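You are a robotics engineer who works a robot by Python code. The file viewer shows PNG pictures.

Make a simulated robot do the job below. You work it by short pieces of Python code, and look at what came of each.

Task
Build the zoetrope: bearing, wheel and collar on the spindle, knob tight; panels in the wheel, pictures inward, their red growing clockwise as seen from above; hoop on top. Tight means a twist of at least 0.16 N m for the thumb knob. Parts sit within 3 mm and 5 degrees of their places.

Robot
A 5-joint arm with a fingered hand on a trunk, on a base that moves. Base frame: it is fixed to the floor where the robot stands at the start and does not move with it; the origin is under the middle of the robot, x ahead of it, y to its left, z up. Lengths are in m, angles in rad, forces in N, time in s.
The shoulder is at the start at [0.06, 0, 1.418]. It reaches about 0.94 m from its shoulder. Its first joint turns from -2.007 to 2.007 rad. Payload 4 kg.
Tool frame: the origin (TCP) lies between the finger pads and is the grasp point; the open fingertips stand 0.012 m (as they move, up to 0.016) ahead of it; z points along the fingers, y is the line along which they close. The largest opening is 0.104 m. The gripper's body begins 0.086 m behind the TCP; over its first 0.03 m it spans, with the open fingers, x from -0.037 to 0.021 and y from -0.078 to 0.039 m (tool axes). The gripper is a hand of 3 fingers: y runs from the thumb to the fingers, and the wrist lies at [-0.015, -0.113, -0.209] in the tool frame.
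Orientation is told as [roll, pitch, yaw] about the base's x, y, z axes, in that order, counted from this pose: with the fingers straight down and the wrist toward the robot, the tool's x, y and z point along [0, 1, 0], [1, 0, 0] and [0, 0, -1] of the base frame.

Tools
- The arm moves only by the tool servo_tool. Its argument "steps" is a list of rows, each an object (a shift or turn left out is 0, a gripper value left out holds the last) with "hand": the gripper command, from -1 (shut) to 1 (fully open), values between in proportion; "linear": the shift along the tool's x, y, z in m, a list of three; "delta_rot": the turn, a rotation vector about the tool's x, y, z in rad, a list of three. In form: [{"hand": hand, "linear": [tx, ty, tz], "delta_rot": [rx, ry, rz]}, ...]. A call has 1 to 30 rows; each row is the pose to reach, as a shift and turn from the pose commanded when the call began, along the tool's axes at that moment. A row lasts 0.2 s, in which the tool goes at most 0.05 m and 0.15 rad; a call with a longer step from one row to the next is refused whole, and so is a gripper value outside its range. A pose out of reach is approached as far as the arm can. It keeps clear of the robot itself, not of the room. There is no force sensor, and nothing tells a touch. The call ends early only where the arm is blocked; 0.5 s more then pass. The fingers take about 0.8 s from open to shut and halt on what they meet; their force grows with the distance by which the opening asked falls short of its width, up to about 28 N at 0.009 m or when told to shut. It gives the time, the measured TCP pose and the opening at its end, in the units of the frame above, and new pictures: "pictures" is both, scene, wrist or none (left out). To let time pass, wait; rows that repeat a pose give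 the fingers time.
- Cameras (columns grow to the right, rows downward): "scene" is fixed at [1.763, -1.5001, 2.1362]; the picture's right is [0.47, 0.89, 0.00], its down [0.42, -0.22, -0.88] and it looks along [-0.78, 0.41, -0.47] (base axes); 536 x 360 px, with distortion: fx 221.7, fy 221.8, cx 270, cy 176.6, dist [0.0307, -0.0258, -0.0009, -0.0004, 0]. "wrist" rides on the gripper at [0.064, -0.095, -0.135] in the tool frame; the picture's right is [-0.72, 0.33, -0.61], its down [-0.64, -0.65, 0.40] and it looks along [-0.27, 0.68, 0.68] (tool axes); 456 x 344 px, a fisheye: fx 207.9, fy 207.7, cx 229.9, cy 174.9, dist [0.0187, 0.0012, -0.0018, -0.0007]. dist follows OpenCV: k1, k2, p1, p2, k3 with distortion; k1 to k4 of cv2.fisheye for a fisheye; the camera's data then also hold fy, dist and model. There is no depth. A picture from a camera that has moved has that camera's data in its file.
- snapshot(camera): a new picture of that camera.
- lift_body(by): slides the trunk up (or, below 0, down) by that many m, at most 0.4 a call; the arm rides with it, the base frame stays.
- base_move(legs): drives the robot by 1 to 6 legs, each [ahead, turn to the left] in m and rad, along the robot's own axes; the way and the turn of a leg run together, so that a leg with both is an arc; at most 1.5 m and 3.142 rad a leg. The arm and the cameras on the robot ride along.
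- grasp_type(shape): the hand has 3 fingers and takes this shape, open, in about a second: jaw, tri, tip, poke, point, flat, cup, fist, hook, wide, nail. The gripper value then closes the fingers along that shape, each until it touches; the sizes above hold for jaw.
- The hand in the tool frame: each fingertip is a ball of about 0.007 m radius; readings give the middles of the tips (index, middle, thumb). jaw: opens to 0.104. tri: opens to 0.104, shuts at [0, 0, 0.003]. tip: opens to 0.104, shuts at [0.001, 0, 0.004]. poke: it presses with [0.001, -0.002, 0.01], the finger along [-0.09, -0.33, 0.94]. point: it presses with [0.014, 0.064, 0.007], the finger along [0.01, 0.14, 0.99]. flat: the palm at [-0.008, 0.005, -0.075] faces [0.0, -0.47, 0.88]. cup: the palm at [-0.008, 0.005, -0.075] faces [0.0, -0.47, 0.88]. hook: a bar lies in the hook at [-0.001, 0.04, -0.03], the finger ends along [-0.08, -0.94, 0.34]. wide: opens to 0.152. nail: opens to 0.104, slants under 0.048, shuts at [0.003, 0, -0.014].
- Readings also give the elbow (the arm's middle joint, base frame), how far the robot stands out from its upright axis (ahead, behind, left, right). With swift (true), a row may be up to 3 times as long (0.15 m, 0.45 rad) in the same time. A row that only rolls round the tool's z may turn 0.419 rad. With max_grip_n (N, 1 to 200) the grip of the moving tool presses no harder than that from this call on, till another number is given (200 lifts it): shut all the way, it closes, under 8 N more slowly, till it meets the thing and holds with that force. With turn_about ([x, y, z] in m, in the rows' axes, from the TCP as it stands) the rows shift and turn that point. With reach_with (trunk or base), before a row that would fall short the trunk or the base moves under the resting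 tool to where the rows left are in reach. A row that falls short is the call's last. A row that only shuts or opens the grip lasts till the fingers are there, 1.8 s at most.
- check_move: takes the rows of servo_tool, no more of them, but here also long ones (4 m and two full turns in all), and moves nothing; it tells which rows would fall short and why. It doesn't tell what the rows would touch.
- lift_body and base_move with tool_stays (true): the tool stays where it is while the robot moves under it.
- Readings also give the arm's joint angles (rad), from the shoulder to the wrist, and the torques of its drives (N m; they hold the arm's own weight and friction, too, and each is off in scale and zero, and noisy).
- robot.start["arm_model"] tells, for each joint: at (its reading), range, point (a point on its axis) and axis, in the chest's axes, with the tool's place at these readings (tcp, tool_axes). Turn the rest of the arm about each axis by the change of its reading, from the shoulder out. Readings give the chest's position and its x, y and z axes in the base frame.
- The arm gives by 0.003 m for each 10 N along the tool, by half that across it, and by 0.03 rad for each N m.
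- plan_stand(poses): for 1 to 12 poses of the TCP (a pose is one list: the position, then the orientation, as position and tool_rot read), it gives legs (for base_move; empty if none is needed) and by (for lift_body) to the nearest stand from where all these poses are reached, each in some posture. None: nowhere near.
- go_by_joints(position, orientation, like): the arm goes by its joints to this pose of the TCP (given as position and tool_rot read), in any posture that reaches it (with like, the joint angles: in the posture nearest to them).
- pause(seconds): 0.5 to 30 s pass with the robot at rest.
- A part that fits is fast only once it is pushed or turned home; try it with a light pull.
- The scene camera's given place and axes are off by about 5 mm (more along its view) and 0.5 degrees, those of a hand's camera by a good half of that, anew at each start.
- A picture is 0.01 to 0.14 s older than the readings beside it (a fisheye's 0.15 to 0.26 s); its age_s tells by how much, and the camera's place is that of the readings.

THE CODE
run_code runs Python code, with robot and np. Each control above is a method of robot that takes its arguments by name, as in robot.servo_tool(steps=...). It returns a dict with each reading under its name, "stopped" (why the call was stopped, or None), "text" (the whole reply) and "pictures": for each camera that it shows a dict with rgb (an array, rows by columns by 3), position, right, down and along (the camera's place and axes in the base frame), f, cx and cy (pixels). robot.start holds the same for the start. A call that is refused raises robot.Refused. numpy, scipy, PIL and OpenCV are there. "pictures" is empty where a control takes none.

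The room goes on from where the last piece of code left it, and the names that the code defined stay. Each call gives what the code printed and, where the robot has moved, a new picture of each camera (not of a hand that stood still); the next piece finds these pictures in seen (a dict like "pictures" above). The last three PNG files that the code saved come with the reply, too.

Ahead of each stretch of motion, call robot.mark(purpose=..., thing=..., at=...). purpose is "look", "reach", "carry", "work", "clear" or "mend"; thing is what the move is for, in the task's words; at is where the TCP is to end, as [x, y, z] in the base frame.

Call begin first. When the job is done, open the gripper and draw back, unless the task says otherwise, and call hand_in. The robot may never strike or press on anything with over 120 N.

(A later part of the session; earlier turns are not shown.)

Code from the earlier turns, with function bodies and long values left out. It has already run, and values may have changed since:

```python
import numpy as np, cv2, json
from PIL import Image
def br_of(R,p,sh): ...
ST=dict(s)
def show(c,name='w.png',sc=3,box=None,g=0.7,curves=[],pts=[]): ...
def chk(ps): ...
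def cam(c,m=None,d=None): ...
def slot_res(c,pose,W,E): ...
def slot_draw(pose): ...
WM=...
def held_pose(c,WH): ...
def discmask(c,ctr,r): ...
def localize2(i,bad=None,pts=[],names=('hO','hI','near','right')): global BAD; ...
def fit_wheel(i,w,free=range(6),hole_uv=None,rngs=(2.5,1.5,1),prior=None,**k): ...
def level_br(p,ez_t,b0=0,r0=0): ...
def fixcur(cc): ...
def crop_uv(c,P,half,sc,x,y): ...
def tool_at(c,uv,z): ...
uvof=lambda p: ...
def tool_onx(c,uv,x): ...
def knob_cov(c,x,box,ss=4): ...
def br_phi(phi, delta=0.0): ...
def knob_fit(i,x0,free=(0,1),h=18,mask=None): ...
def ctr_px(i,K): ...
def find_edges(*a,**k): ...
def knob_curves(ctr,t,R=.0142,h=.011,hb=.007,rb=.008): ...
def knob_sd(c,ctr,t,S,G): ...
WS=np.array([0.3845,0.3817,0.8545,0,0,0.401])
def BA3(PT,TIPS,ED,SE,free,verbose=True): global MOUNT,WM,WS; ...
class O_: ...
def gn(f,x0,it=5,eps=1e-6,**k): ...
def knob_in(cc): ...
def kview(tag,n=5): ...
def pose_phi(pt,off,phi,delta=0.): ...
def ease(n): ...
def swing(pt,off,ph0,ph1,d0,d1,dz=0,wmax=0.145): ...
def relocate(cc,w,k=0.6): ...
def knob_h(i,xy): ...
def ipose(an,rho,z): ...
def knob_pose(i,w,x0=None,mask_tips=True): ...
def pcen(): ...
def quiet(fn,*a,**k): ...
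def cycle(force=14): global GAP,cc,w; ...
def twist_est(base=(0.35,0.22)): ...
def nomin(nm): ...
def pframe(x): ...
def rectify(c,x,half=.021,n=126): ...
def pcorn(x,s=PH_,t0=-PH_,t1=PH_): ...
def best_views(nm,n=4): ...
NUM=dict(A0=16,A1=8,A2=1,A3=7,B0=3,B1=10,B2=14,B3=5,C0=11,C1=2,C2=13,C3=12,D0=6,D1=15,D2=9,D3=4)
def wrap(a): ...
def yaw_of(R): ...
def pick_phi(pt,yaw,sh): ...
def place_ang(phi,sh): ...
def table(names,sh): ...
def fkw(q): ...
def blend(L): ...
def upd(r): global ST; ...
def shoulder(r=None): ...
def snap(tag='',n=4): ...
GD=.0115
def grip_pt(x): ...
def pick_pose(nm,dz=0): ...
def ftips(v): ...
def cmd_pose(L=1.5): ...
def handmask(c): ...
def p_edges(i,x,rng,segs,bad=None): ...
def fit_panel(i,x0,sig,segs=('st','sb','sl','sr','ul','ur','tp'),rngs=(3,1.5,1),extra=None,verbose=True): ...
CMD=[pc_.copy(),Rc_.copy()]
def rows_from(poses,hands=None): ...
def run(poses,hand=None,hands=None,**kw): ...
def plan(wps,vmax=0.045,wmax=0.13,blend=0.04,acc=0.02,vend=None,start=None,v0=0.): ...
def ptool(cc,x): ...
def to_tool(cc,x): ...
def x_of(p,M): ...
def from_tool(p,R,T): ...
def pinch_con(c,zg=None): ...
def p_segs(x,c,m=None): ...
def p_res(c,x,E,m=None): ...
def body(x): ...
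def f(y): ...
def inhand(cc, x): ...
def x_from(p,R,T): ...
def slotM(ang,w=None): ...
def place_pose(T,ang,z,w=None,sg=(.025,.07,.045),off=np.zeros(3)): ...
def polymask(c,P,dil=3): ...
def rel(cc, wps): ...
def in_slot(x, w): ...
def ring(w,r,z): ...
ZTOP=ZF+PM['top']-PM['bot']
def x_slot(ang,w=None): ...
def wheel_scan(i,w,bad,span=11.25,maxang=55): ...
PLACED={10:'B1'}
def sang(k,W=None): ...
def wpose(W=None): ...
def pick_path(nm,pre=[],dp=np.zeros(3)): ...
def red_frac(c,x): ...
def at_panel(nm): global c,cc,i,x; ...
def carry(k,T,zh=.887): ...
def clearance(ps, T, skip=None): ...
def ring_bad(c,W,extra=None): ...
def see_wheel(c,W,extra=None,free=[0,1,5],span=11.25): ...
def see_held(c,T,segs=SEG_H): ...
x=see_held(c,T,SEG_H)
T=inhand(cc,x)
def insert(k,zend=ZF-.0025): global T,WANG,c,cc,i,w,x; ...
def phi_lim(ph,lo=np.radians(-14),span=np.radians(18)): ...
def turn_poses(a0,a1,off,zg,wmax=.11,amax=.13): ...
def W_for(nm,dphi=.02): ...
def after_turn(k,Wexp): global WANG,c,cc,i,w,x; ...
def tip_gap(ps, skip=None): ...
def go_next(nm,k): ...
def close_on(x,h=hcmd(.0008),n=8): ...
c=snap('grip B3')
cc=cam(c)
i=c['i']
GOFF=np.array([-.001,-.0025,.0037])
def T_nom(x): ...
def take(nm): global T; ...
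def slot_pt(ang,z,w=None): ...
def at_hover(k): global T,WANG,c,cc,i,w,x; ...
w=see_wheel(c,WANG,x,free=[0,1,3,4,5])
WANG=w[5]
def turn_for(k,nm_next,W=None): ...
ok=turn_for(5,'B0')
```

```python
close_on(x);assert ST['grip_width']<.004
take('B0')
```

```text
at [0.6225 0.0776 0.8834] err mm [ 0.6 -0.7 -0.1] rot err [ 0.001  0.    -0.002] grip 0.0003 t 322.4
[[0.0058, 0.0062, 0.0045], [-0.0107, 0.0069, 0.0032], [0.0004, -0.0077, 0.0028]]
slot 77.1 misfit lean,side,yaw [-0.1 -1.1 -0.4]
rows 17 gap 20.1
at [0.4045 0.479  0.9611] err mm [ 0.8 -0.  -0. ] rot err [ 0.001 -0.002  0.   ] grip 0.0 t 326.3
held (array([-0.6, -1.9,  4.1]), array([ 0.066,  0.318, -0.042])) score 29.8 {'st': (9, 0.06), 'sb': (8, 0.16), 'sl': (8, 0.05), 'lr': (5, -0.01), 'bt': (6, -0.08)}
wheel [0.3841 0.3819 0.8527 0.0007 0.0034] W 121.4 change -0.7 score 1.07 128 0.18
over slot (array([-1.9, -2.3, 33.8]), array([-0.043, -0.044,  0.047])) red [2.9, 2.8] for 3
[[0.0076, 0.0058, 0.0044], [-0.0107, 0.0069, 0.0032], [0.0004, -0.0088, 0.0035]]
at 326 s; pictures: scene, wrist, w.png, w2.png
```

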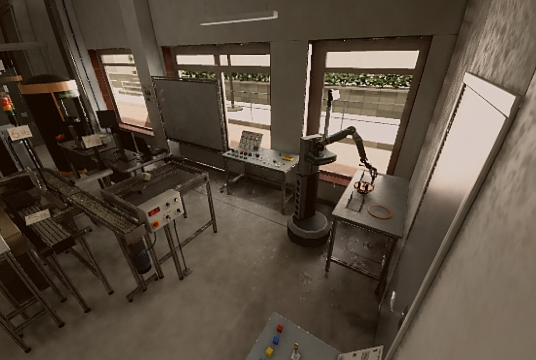

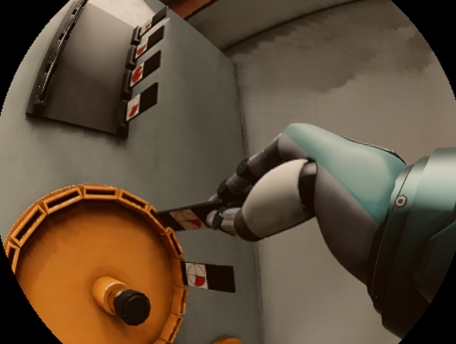

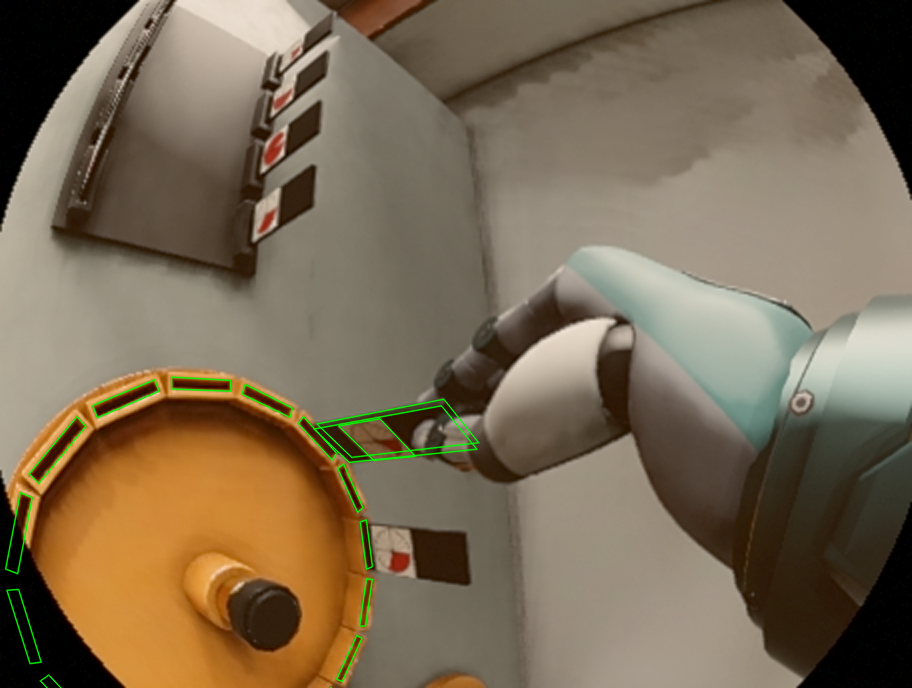

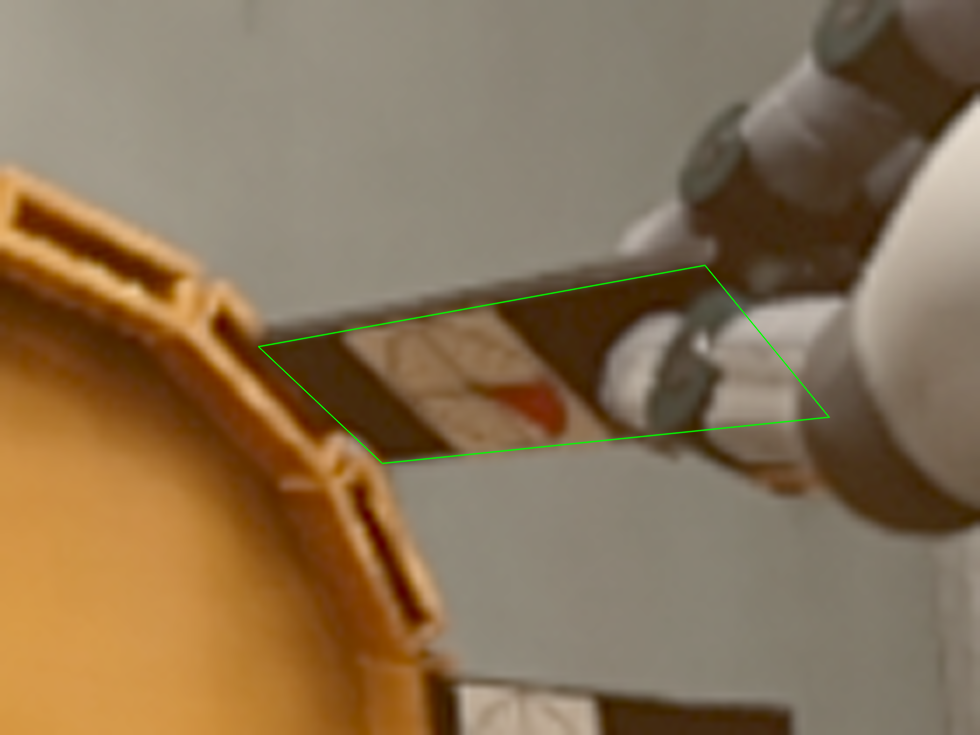

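```python
def seated(): p_,a_=in_slot(x,w);return abs(p_[2]-8.5)<2.3 and abs(p_[1])<2.5
def finish(nm,nxt):
    k=NUM[nm];insert(k);assert seated();PLACED[k]=nm
    ok=turn_for(k,nxt);assert ok
    Image.open('w.png').resize((912,688)).save('w3.png')
    go_next(nxt,k)
finish('B0','A2')
```

```text
shift [ 0.3 -0.8 -3.7] misfit [-0.  -0.8 -0.3]
at [0.4051 0.4787 0.9345] err mm [1.1 0.5 1.4] rot err [ 0.    -0.004  0.002] grip 0.0 t 327.8
held (array([-0.5, -1.9,  4.2]), array([ 0.091,  0.324, -0.045])) score 25.3 {'st': (9, 0.02), 'sb': (9, 0.01), 'sl': (8, -0.04), 'ul': (5, 0.02)}
wheel [ 0.3839  0.381   0.8527 -0.0222  0.019 ] W 122.2 change 0.8 score 0.95 99 0.15
in slot (array([-1. , -0.4,  9.3]), array([-0.001, -0.018, -0.019])) [0.13, -20.45, -0.05, -4.36, -0.04, -0.51, 0.25] [[0.0076, 0.0058, 0.0044], [-0.0107, 0.0069, 0.0032], [0.0004, -0.0088, 0.0035]]
turn [77.2 20.7] rows 13 end yaw 21.1 d0 [-0.001 -0.    -0.001 -0.056  0.068]
at [0.4785 0.4153 0.9343] err mm [ 0.9 -0.7  0.1] rot err [-0.    -0.001 -0.001] grip 0.0 t 330.8
wheel [0.384  0.3802 0.8527 0.0195 0.0139] W 69.2 change 0.7 score 0.92 146 0.25
in slot (array([-0. ,  0.5,  9.4]), array([-0.002,  0.062, -0.015])) in tool (array([-0.2, -3. ,  1.8]), array([ 0.015, -0.189, -0.037])) [[0.0061, 0.0048, 0.0034], [-0.0107, 0.0068, 0.0037], [0.0009, -0.0104, 0.0034]]
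rows 12 gap 7.1
at [0.4621 0.113  0.8829] err mm [ 0.2 -0.7 -0.7] rot err [ 0.002 -0.001 -0.003] grip 0.0209 t 335.0
panel d [-1.2  0.1 -0.2] [ 0.002  0.006 -0.004] {'st': (6, np.float64(0.05)), 'sb': (9, np.float64(0.05)), 'sl': (8, np.float64(-0.01)), 'sr': (4, np.float64(0.02))}
in tool (array([-0.7, -2.4,  2.9]), array([-0.005,  0.213,  0.002])) red [1.4, 1.2] expected 1
at 335 s; pictures: scene, wrist, w2.png, w3.png, w.png
```

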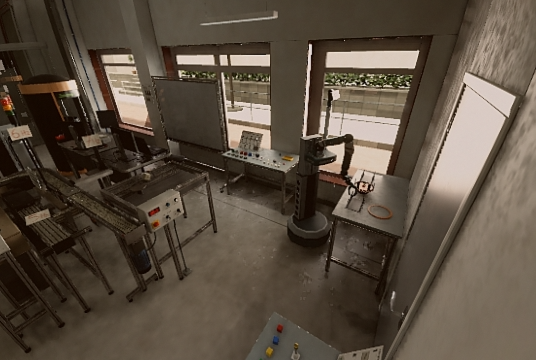

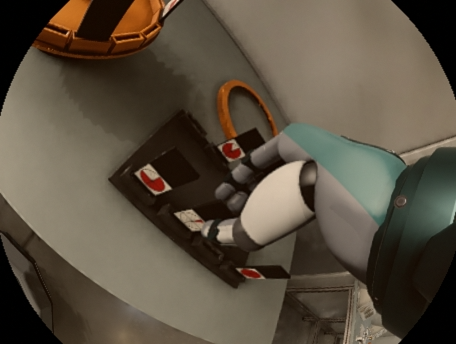

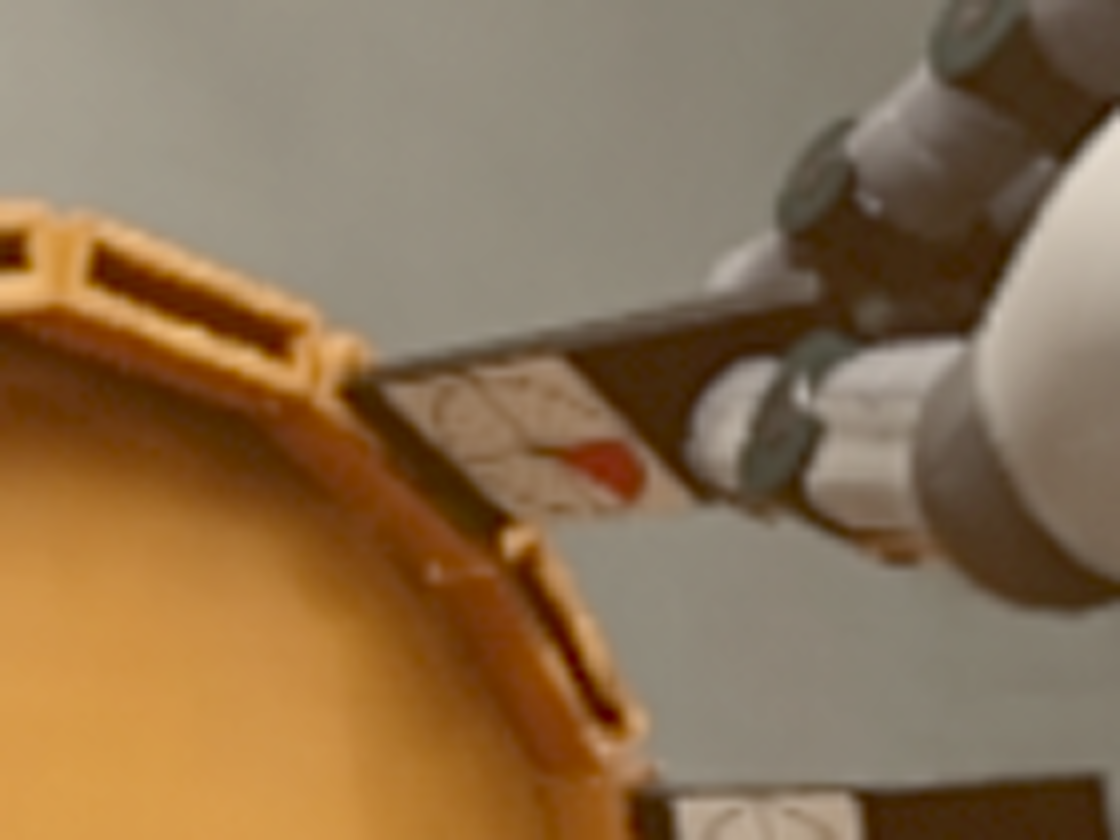

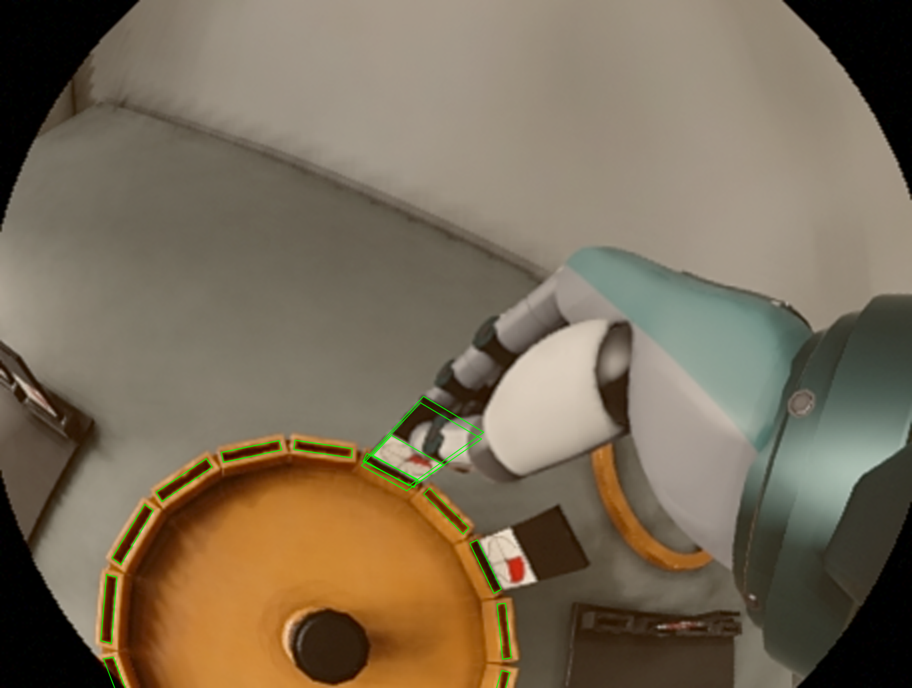

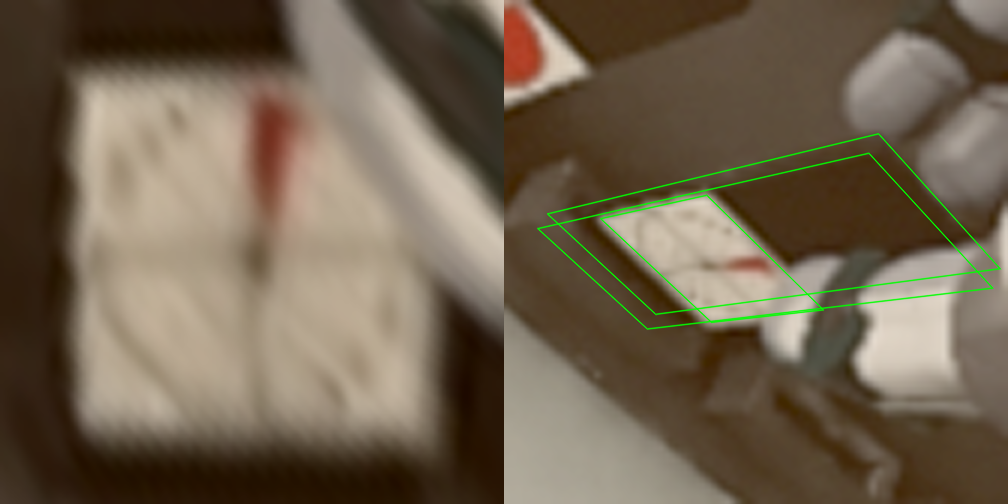

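```python
def T_nom(x):
    x=x.copy();x[4]-=.04;x[5]+=.015;x[3]+=.035;R=CMD[1];p=grip_pt(x)-R@GOFF;return inhand({'p':p,'R':R},x)
GOFF=np.array([-.001,-.0022,.0037])
close_on(x);assert ST['grip_width']<.004
take('A2')
```

```text
at [0.4621 0.1131 0.883 ] err mm [ 0.3 -0.6 -0.7] rot err [ 0.002 -0.001 -0.003] grip 0.0 t 336.3
[[0.0066, 0.0068, 0.0037], [-0.0113, 0.0081, 0.0041], [0.0001, -0.0073, 0.0032]]
slot 69.2 misfit lean,side,yaw [-0.  -0.3 -0.1]
rows 15 gap 22.7
at [0.4191 0.4746 0.9603] err mm [ 0.8 -0.1 -1.1] rot err [ 0.001 -0.002  0.   ] grip 0.0002 t 339.7
held (array([-1.7,  0.5,  3.4]), array([0.046, 0.276, 0.015])) score 29.7 {'st': (7, 0.05), 'sb': (9, 0.21), 'sl': (8, -0.01), 'sr': (3, -0.02), 'lr': (5, 0.01), 'bt': (4, -0.17)}
wheel [ 0.3842  0.3812  0.8527 -0.0101  0.0158] W 68.3 change -0.8 score 1.17 157 0.25
over slot (array([ 3. ,  2.9, 35.3]), array([ 0.008,  0.034, -0.036])) red [1.4, 1.3] for 1
[[0.0066, 0.007, 0.0037], [-0.0113, 0.0081, 0.0041], [0.0001, -0.0073, 0.0032]]
at 340 s; pictures: scene, wrist, w.png, w2.png
```

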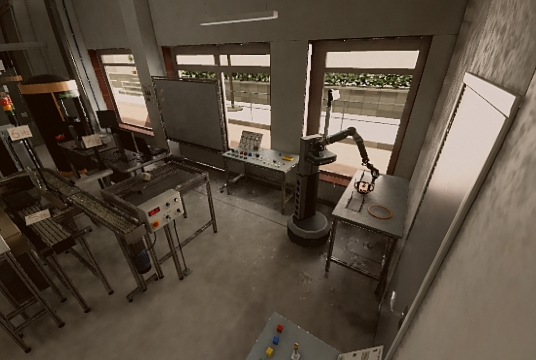

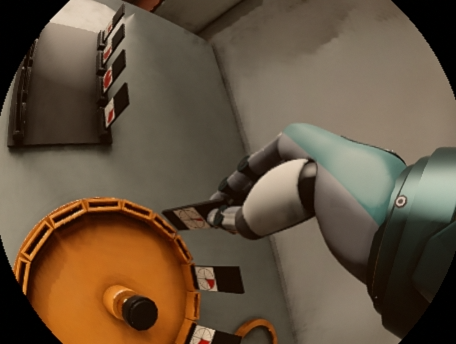

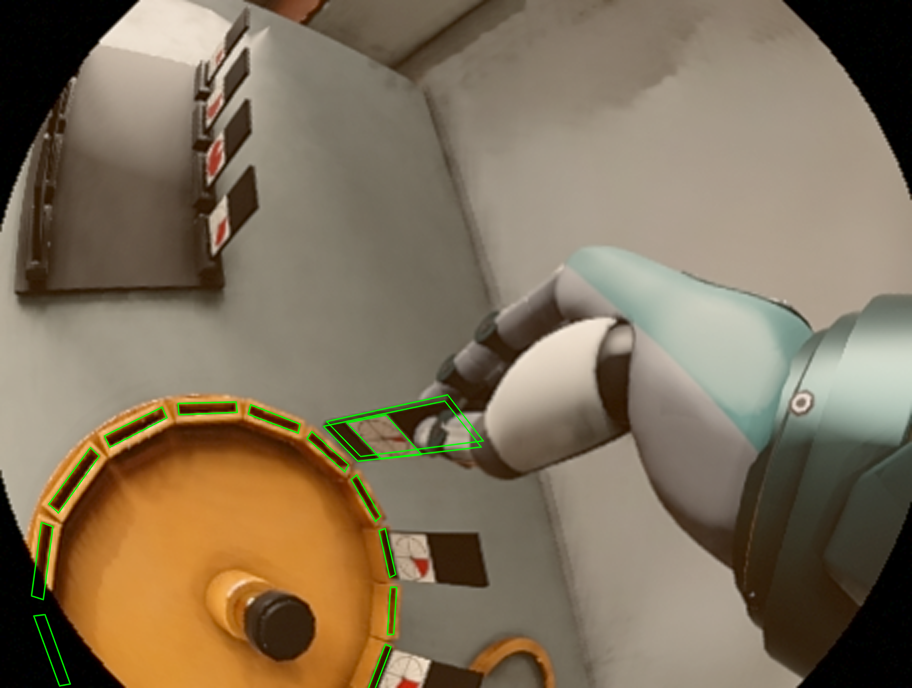

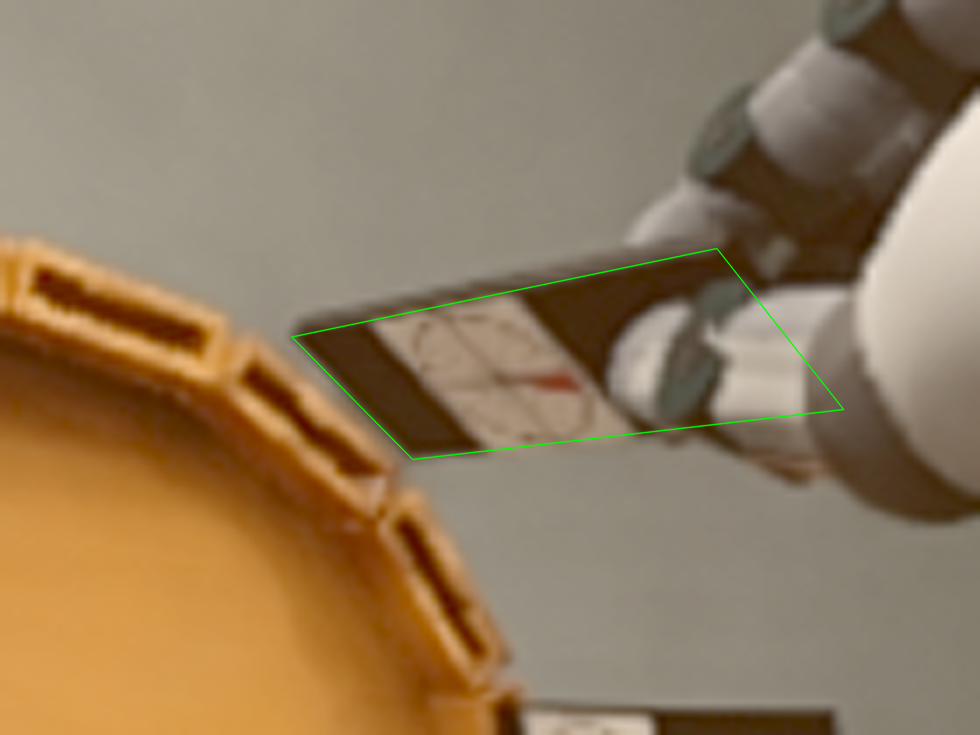

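```python
finish('A2','A0')
```

```text
shift [-0.4 -2.6 -4.1] misfit [0.  0.2 0.1]
at [0.418  0.4725 0.9335] err mm [0.1 0.5 0.5] rot err [ 0.001 -0.001 -0.   ] grip 0.0 t 341.1
held (array([-1.6,  0. ,  3.7]), array([0.035, 0.243, 0.024])) score 23.5 {'st': (7, -0.0), 'sb': (8, 0.03), 'sl': (8, 0.03), 'ul': (5, -0.01)}
wheel [ 0.3841  0.3811  0.8527 -0.0131  0.0182] W 68.4 change 0.1 score 1.09 101 0.21
in slot (array([-1.9,  0.6,  8.6]), array([ 0.016, -0.029, -0.009])) [0.38, -21.37, -0.25, -4.76, 0.0, -0.55, 0.26] [[0.0061, 0.0073, 0.0039], [-0.0113, 0.0081, 0.0041], [0.0001, -0.0073, 0.0032]]
turn [68.4 58.2] rows 4 end yaw 58.4 d0 [-0.    -0.001 -0.    -0.032 -0.019]
at [0.4348 0.4641 0.9339] err mm [ 0.4 -0.9  0.2] rot err [-0.002 -0.001  0.   ] grip 0.0011 t 342.5
wheel [ 0.3839  0.3802  0.8527 -0.01    0.0285] W 60.9 change 0.3 score 1.07 126 0.16
in slot (array([-1.5,  0.7,  8.4]), array([ 0.013,  0.038, -0.018])) in tool (array([-2. ,  0.2,  4.5]), array([ 0.008,  0.183, -0.025])) [[0.0061, 0.0073, 0.0039], [-0.0113, 0.0081, 0.0041], [0.0003, -0.0081, 0.0027]]
rows 15 gap 8.0
at [0.5182 0.0169 0.8835] err mm [ 0.2 -0.6  0.2] rot err [ 0.002  0.    -0.002] grip 0.0199 t 347.1
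panel d [-1.3  0.7 -0. ] [-0.006 -0.001  0.001] {'st': (8, np.float64(-0.02)), 'sb': (9, np.float64(-0.02)), 'sl': (8, np.float64(-0.0)), 'sr': (6, np.float64(-0.04))}
in tool (array([-0.1, -1.9,  3.5]), array([0.004, 0.408, 0.011])) red [11.4, 6.6] expected 16
at 347 s; pictures: scene, wrist, w2.png, w3.png, w.png
```

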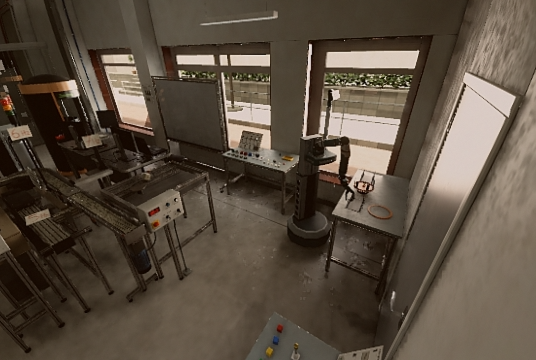

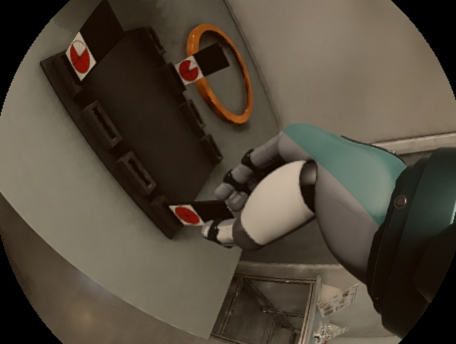

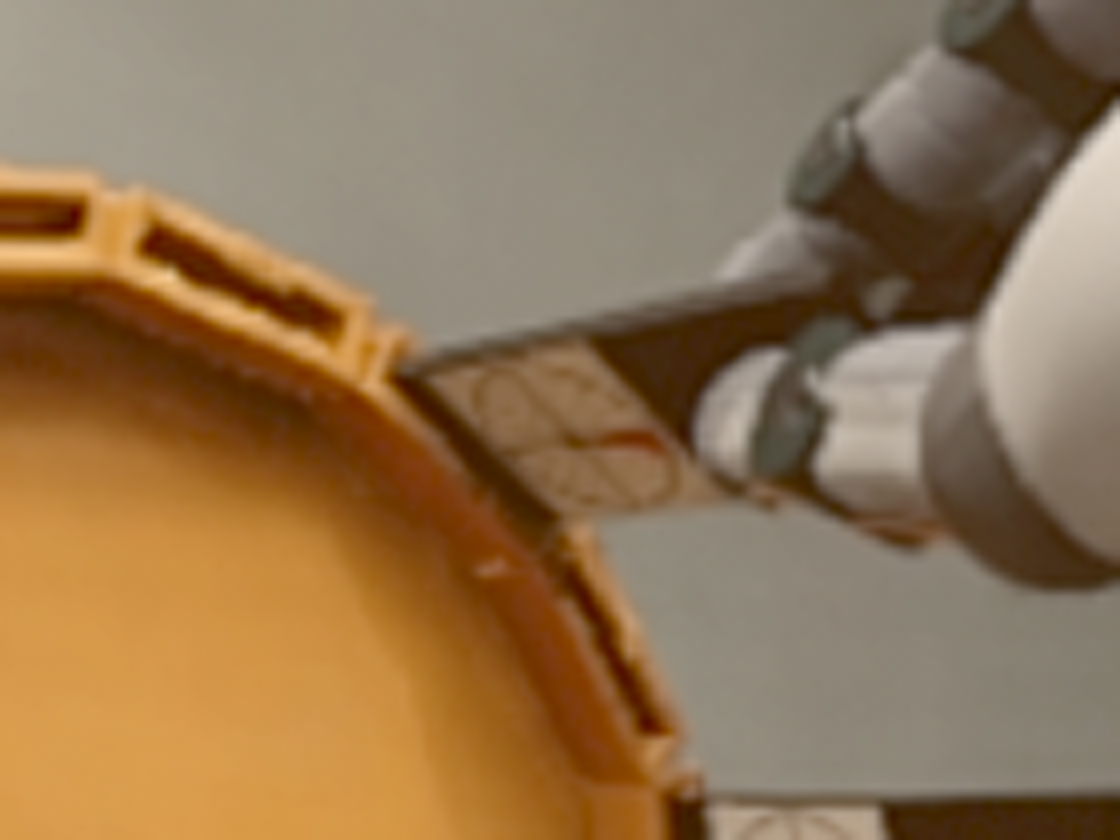

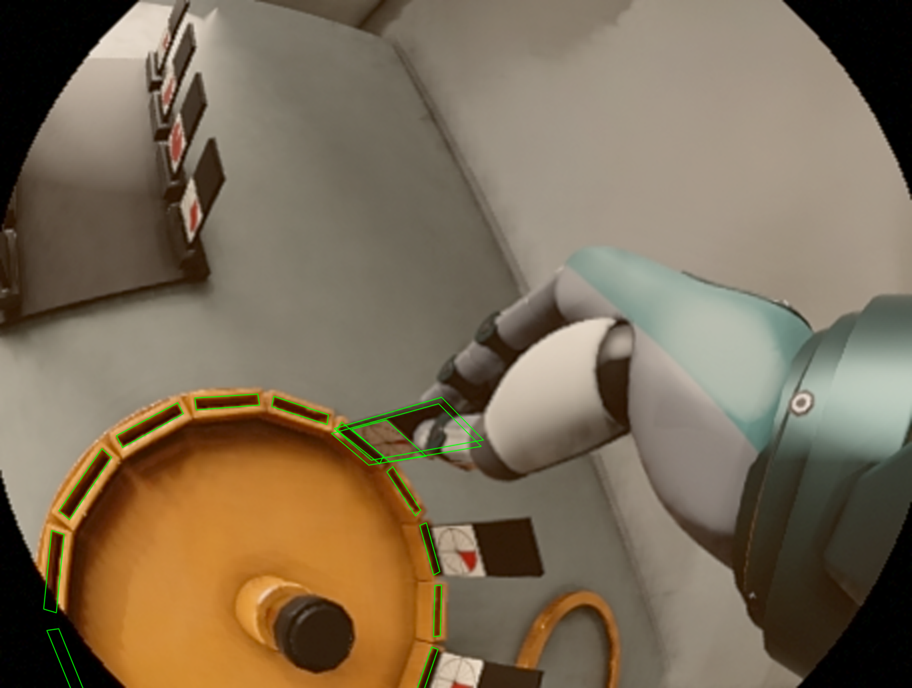

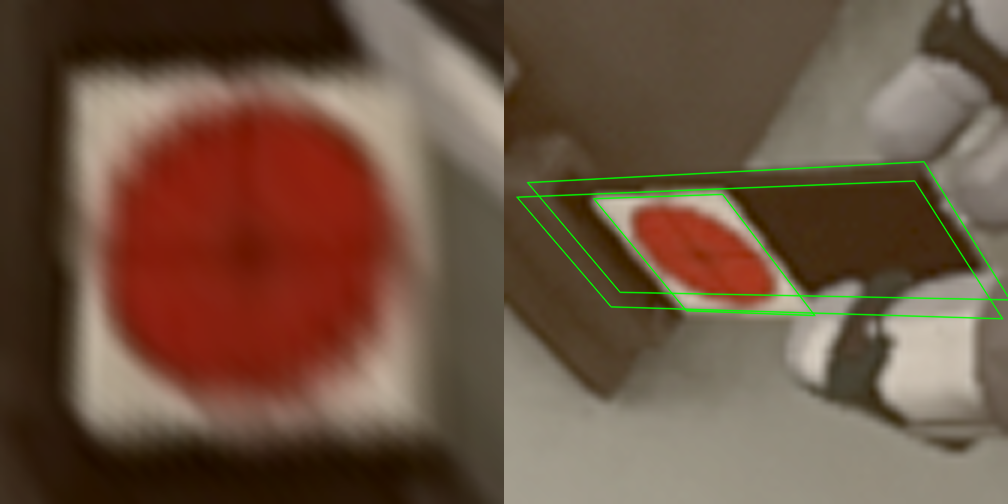

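```python
def carry(k,T,zh=.887):
    p0=CMD[0].copy();_,b0,r0,_=br_of(CMD[1],p0,shoulder());g,b_,r_,e=place_pose(T,sang(k),zh);print('slot',round(np.degrees(sang(k)),1),'misfit lean,side,yaw',np.round(np.degrees(e),1))
    nb=((k%16)+1 in PLACED) or ((k-2)%16+1 in PLACED);zc=g[2]+((.975 if nb else .965)-zh)
    ps=plan([(np.r_[p0[:2],zc],b0,r0),(np.r_[g[:2],zc],b_,r_),(g,b_,r_)],vmax=.048,wmax=.14,acc=.016,blend=[.05,.025],vend=.006)
    if nb:
        # slower over the last stretch, so that the corner is not cut beside a neighbour
        j=max(n for n,(p,R) in enumerate(ps) if np.linalg.norm((p-g)[:2])>.06)
        ps=ps[:j+1]+plan([(np.r_[g[:2],zc],b_,r_),(g,b_,r_)],vmax=.028,wmax=.12,acc=.012,blend=.02,vend=.006,start=ps[j],v0=.03)
    return g,ps
def T_nom(x):
    x=x.copy();x[4]-=.04;x[5]+=.025;x[3]+=.02;R=CMD[1];p=grip_pt(x)-R@GOFF;return inhand({'p':p,'R':R},x)
GOFF=np.array([-.001,-.0018,.0037])
close_on(x);assert ST['grip_width']<.004
take('A0')
```

```text
at [0.518  0.0174 0.8827] err mm [ 0.  -0.2 -0.6] rot err [ 0.002  0.001 -0.002] grip 0.0022 t 348.5
[[0.0059, 0.0068, 0.0051], [-0.0118, 0.0072, 0.003], [0.0, -0.0082, 0.002]]
slot 83.4 misfit lean,side,yaw [-0.  -0.6 -0.2]
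rows 20 gap 6.6
at [0.3938 0.4792 0.9614] err mm [ 0.5 -0.5  0.5] rot err [-0.001  0.    -0.002] grip 0.0023 t 353.0
held (array([-1.2, -0.8,  3.8]), array([0.054, 0.417, 0.027])) score 28.6 {'st': (9, -0.0), 'sb': (9, -0.0), 'sl': (8, 0.0), 'lr': (5, -0.0), 'bt': (5, 0.01)}
wheel [0.3838 0.381  0.8527 0.0009 0.0017] W 60.3 change -0.5 score 1.09 111 0.2
over slot (array([-1.9,  1. , 34.7]), array([-0.005, -0.024, -0.039])) red [6.0, 3.4] for 16
[[0.0059, 0.0068, 0.0051], [-0.0118, 0.0072, 0.003], [0.0, -0.0082, 0.002]]
at 353 s; pictures: scene, wrist, w.png, w2.png
```

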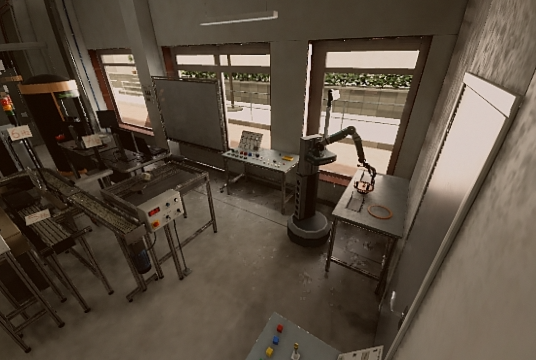

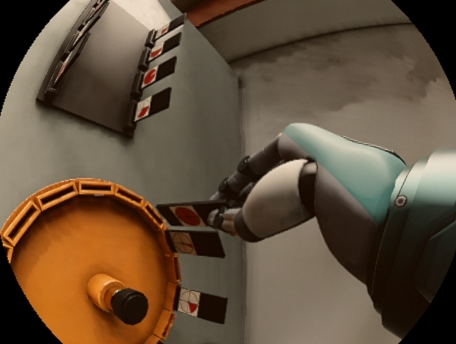

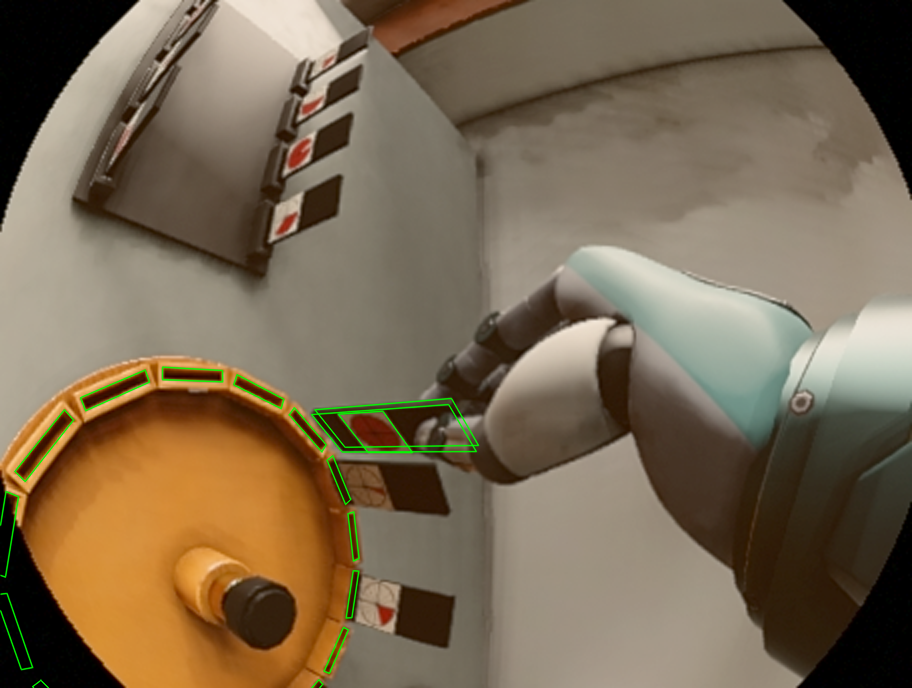

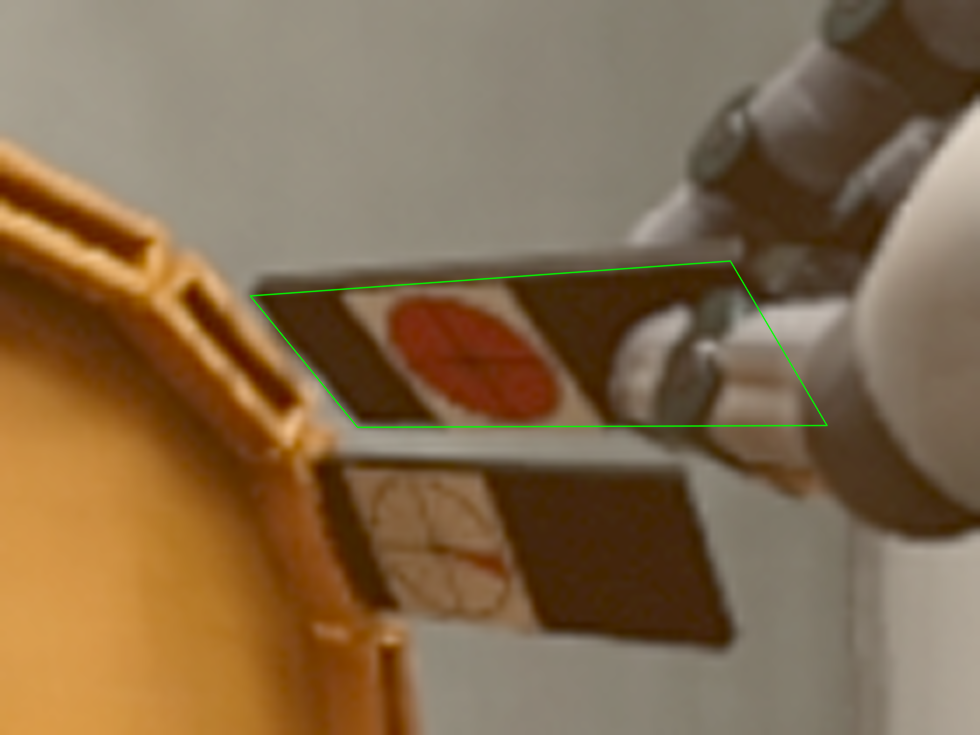

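```python
finish('A0','B2')
```

```text
shift [-3.4 -0.7 -5.1] misfit [-0.2 -2.5 -1. ]
at [0.3914 0.4795 0.9326] err mm [1.6 0.5 1.1] rot err [-0.001  0.001 -0.001] grip 0.0023 t 354.3
held (array([-1.4, -0.8,  3.7]), array([0.068, 0.429, 0.017])) score 24.3 {'st': (9, 0.02), 'sb': (9, 0.02), 'sl': (8, -0.04), 'ul': (5, -0.01)}
wheel [ 0.384   0.3813  0.8527 -0.0283  0.0059] W 60.7 change 0.3 score 1.0 95 0.23
in slot (array([-0.2, -0.7,  9.3]), array([ 0.009, -0.032, -0.017])) [0.28, -19.35, 0.25, -3.88, -0.05, -0.41, 0.28] [[0.0061, 0.0064, 0.0036], [-0.0118, 0.0072, 0.003], [0.0, -0.0082, 0.002]]
turn [83.2 16.8] rows 15 end yaw 18.0 d0 [-0.004 -0.    -0.001 -0.053 -0.009]
at [0.4796 0.4101 0.935 ] err mm [1.1 0.1 0.9] rot err [-0.002 -0.004  0.002] grip 0.0018 t 357.5
wheel [0.3848 0.3808 0.8527 0.0317 0.009 ] W 358.2 change 1.3 score 1.17 142 0.24
in slot (array([-0.2,  0.2,  8.9]), array([-0.006,  0.051, -0.02 ])) in tool (array([-1.1, -2. ,  2.2]), array([ 0.012, -0.227, -0.025])) [[0.0058, 0.0071, 0.0037], [-0.0113, 0.0072, 0.004], [0.001, -0.0088, 0.003]]
rows 11 gap 8.3
at [0.5648 0.1739 0.8833] err mm [ 0.  -0.2 -0.4] rot err [ 0.     0.004 -0.003] grip 0.0217 t 361.3
panel d [-1.8  0.4 -0. ] [-0.002  0.003 -0.002] {'st': (5, np.float64(-0.01)), 'sb': (9, np.float64(0.02)), 'sl': (8, np.float64(-0.04)), 'sr': (3, np.float64(-0.02))}
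in tool (array([-0.5, -2.4,  3.3]), array([-0.005,  0.168,  0.005])) red [13.8, 13.6] expected 14
at 361 s; pictures: scene, wrist, w2.png, w3.png, w.png
```

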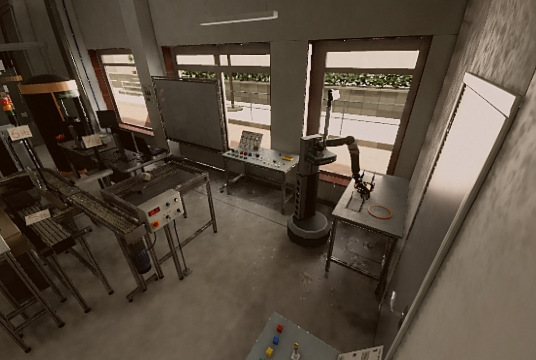

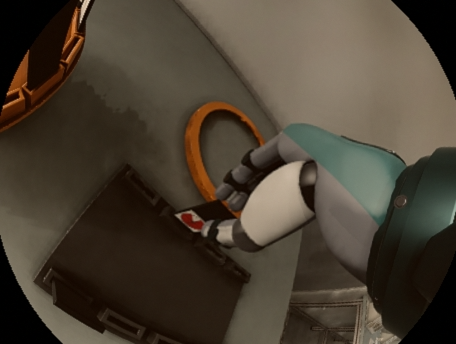

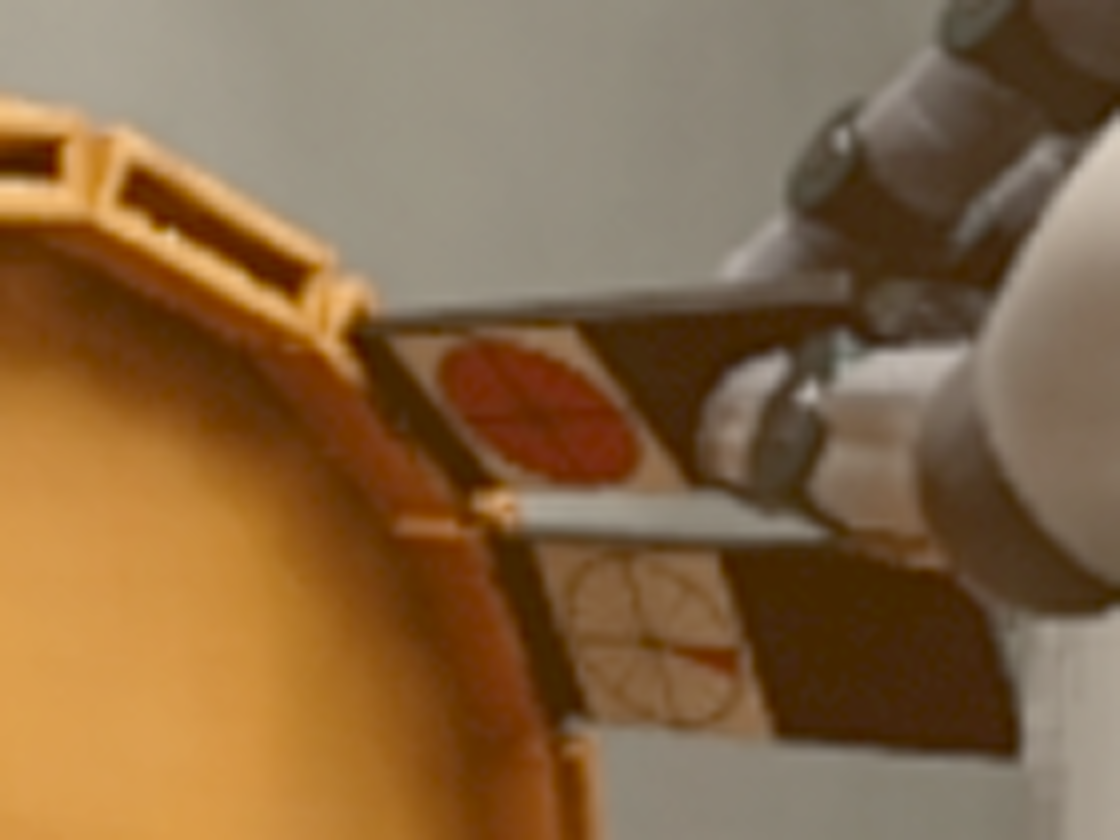

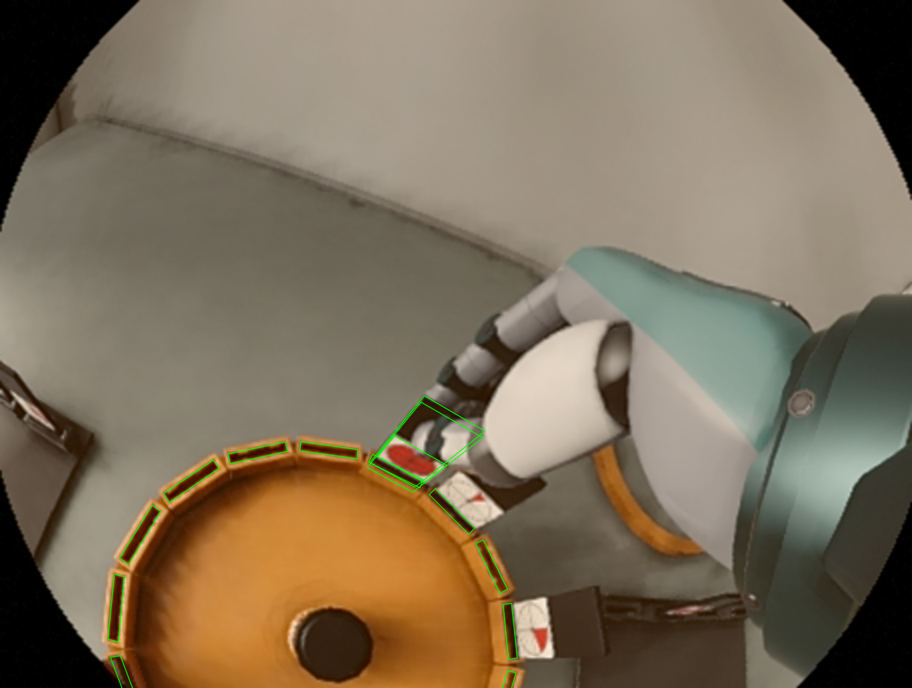

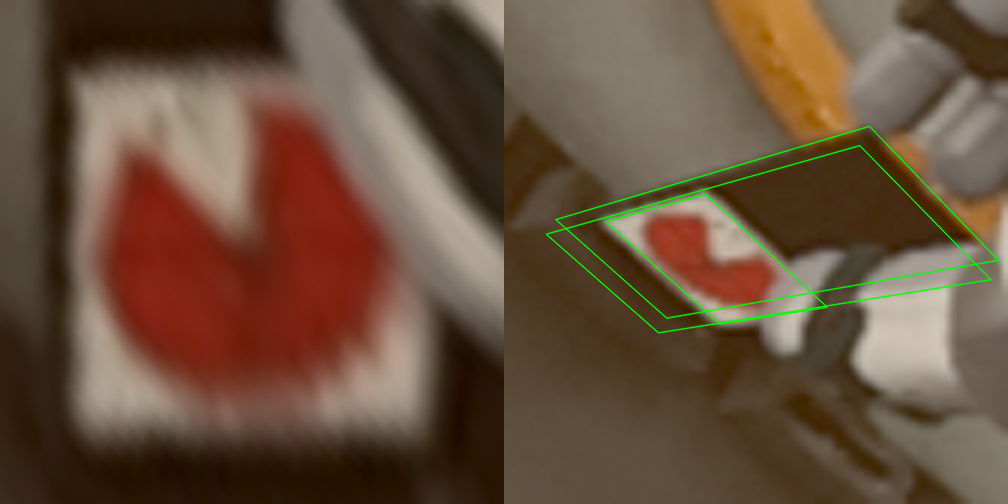

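```python
close_on(x);assert ST['grip_width']<.004
take('B2')
```

```text
at [0.5653 0.1741 0.8842] err mm [0.5 0.1 0.5] rot err [ 0.001  0.002 -0.003] grip 0.0 t 362.6
[[0.0065, 0.0036, 0.0038], [-0.0115, 0.0058, 0.0021], [0.0006, -0.0115, 0.0035]]
slot 65.7 misfit lean,side,yaw [-0.  -0.6 -0.2]
rows 15 gap 20.1
at [0.4234 0.4723 0.9614] err mm [ 0.   0.1 -0. ] rot err [-0.003  0.001  0.001] grip 0.0 t 366.1
held (array([-1.7, -3.7,  4.2]), array([ 0.06 ,  0.21 , -0.164])) score 25.5 {'st': (7, 0.06), 'sb': (9, 0.07), 'sl': (8, 0.02), 'lr': (5, 0.02), 'bt': (2, -0.09)}
wheel [0.3839 0.381  0.8527 0.002  0.0047] W 357.4 change -0.8 score 0.96 102 0.21
over slot (array([ 0.9, -3.8, 34. ]), array([-0.041,  0.   ,  0.157])) red [13.8, 13.8] for 14
[[0.0063, 0.0035, 0.0036], [-0.0115, 0.0058, 0.0021], [-0.0013, -0.01, 0.0035]]
at 366 s; pictures: scene, wrist, w.png, w2.png
```

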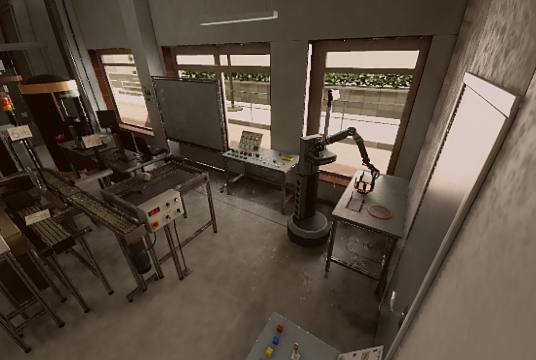

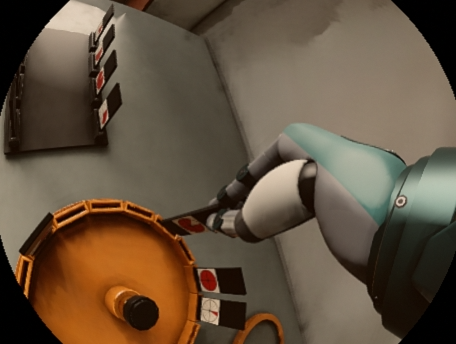

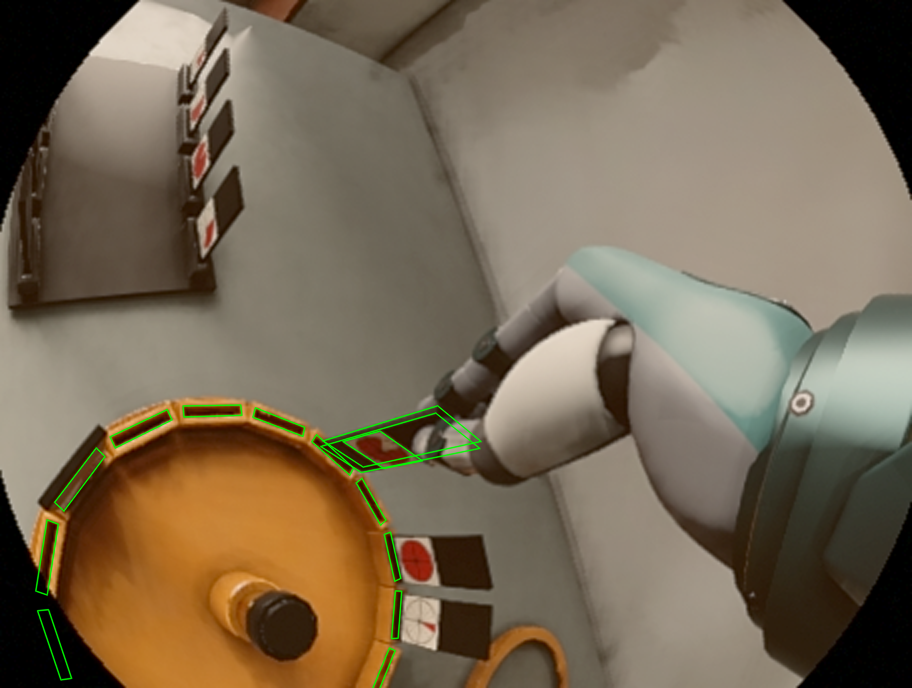

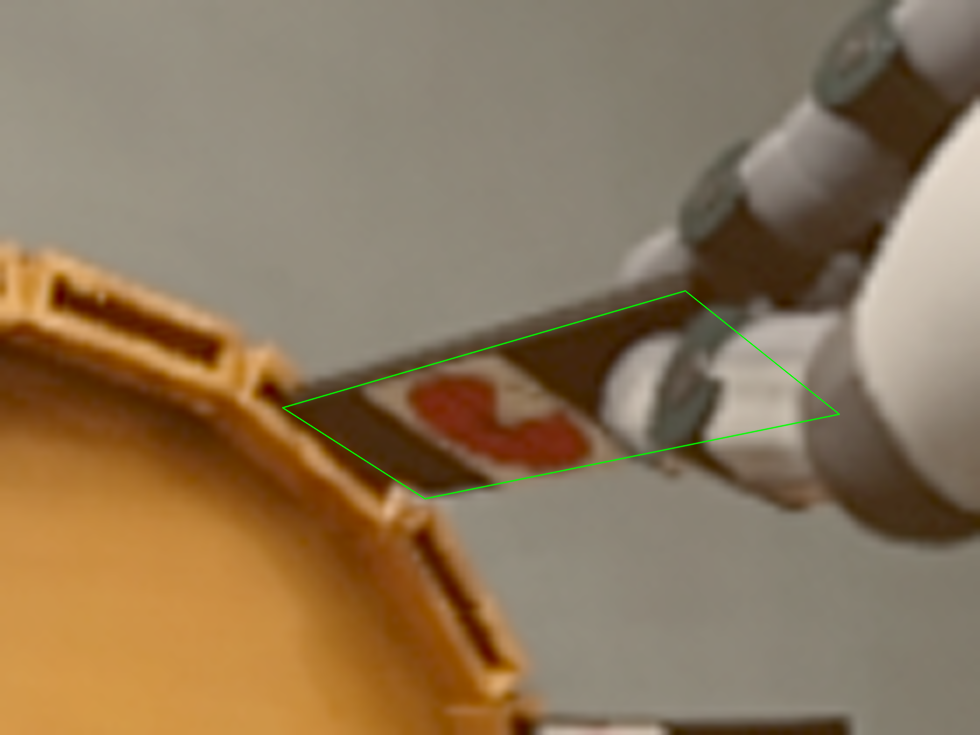

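```python
print(np.degrees(place_pose(T,sang(14),.8825,w)[3]))
insert(14);print(seated())
```

```text
[0.1544 5.1188 1.5487]
shift [ 7.7 -2.7 -4.1] misfit [0.2 5.1 1.5]
at [0.4324 0.4694 0.9351] err mm [ 1.3 -0.1  2. ] rot err [ 0.     0.    -0.002] grip 0.0 t 367.9
held (array([-1.7, -3.7,  4.1]), array([ 0.079,  0.167, -0.11 ])) score 25.7 {'st': (7, 0.03), 'sb': (9, 0.02), 'sl': (8, -0.03), 'ul': (7, 0.03)}
wheel [ 0.3837  0.3808  0.8527 -0.0096  0.0569] W 355.8 change -1.6 score 0.82 72 0.16
in slot (array([-0.8, -0.7, 10.7]), array([ 0.02 ,  0.008, -0.003])) [0.52, -19.52, 0.27, -4.48, 0.02, -0.33, 0.22] [[0.0063, 0.0035, 0.0036], [-0.0115, 0.0058, 0.0021], [-0.0003, -0.0102, 0.0025]]
True
at 368 s; pictures: scene, wrist, w2.png
```

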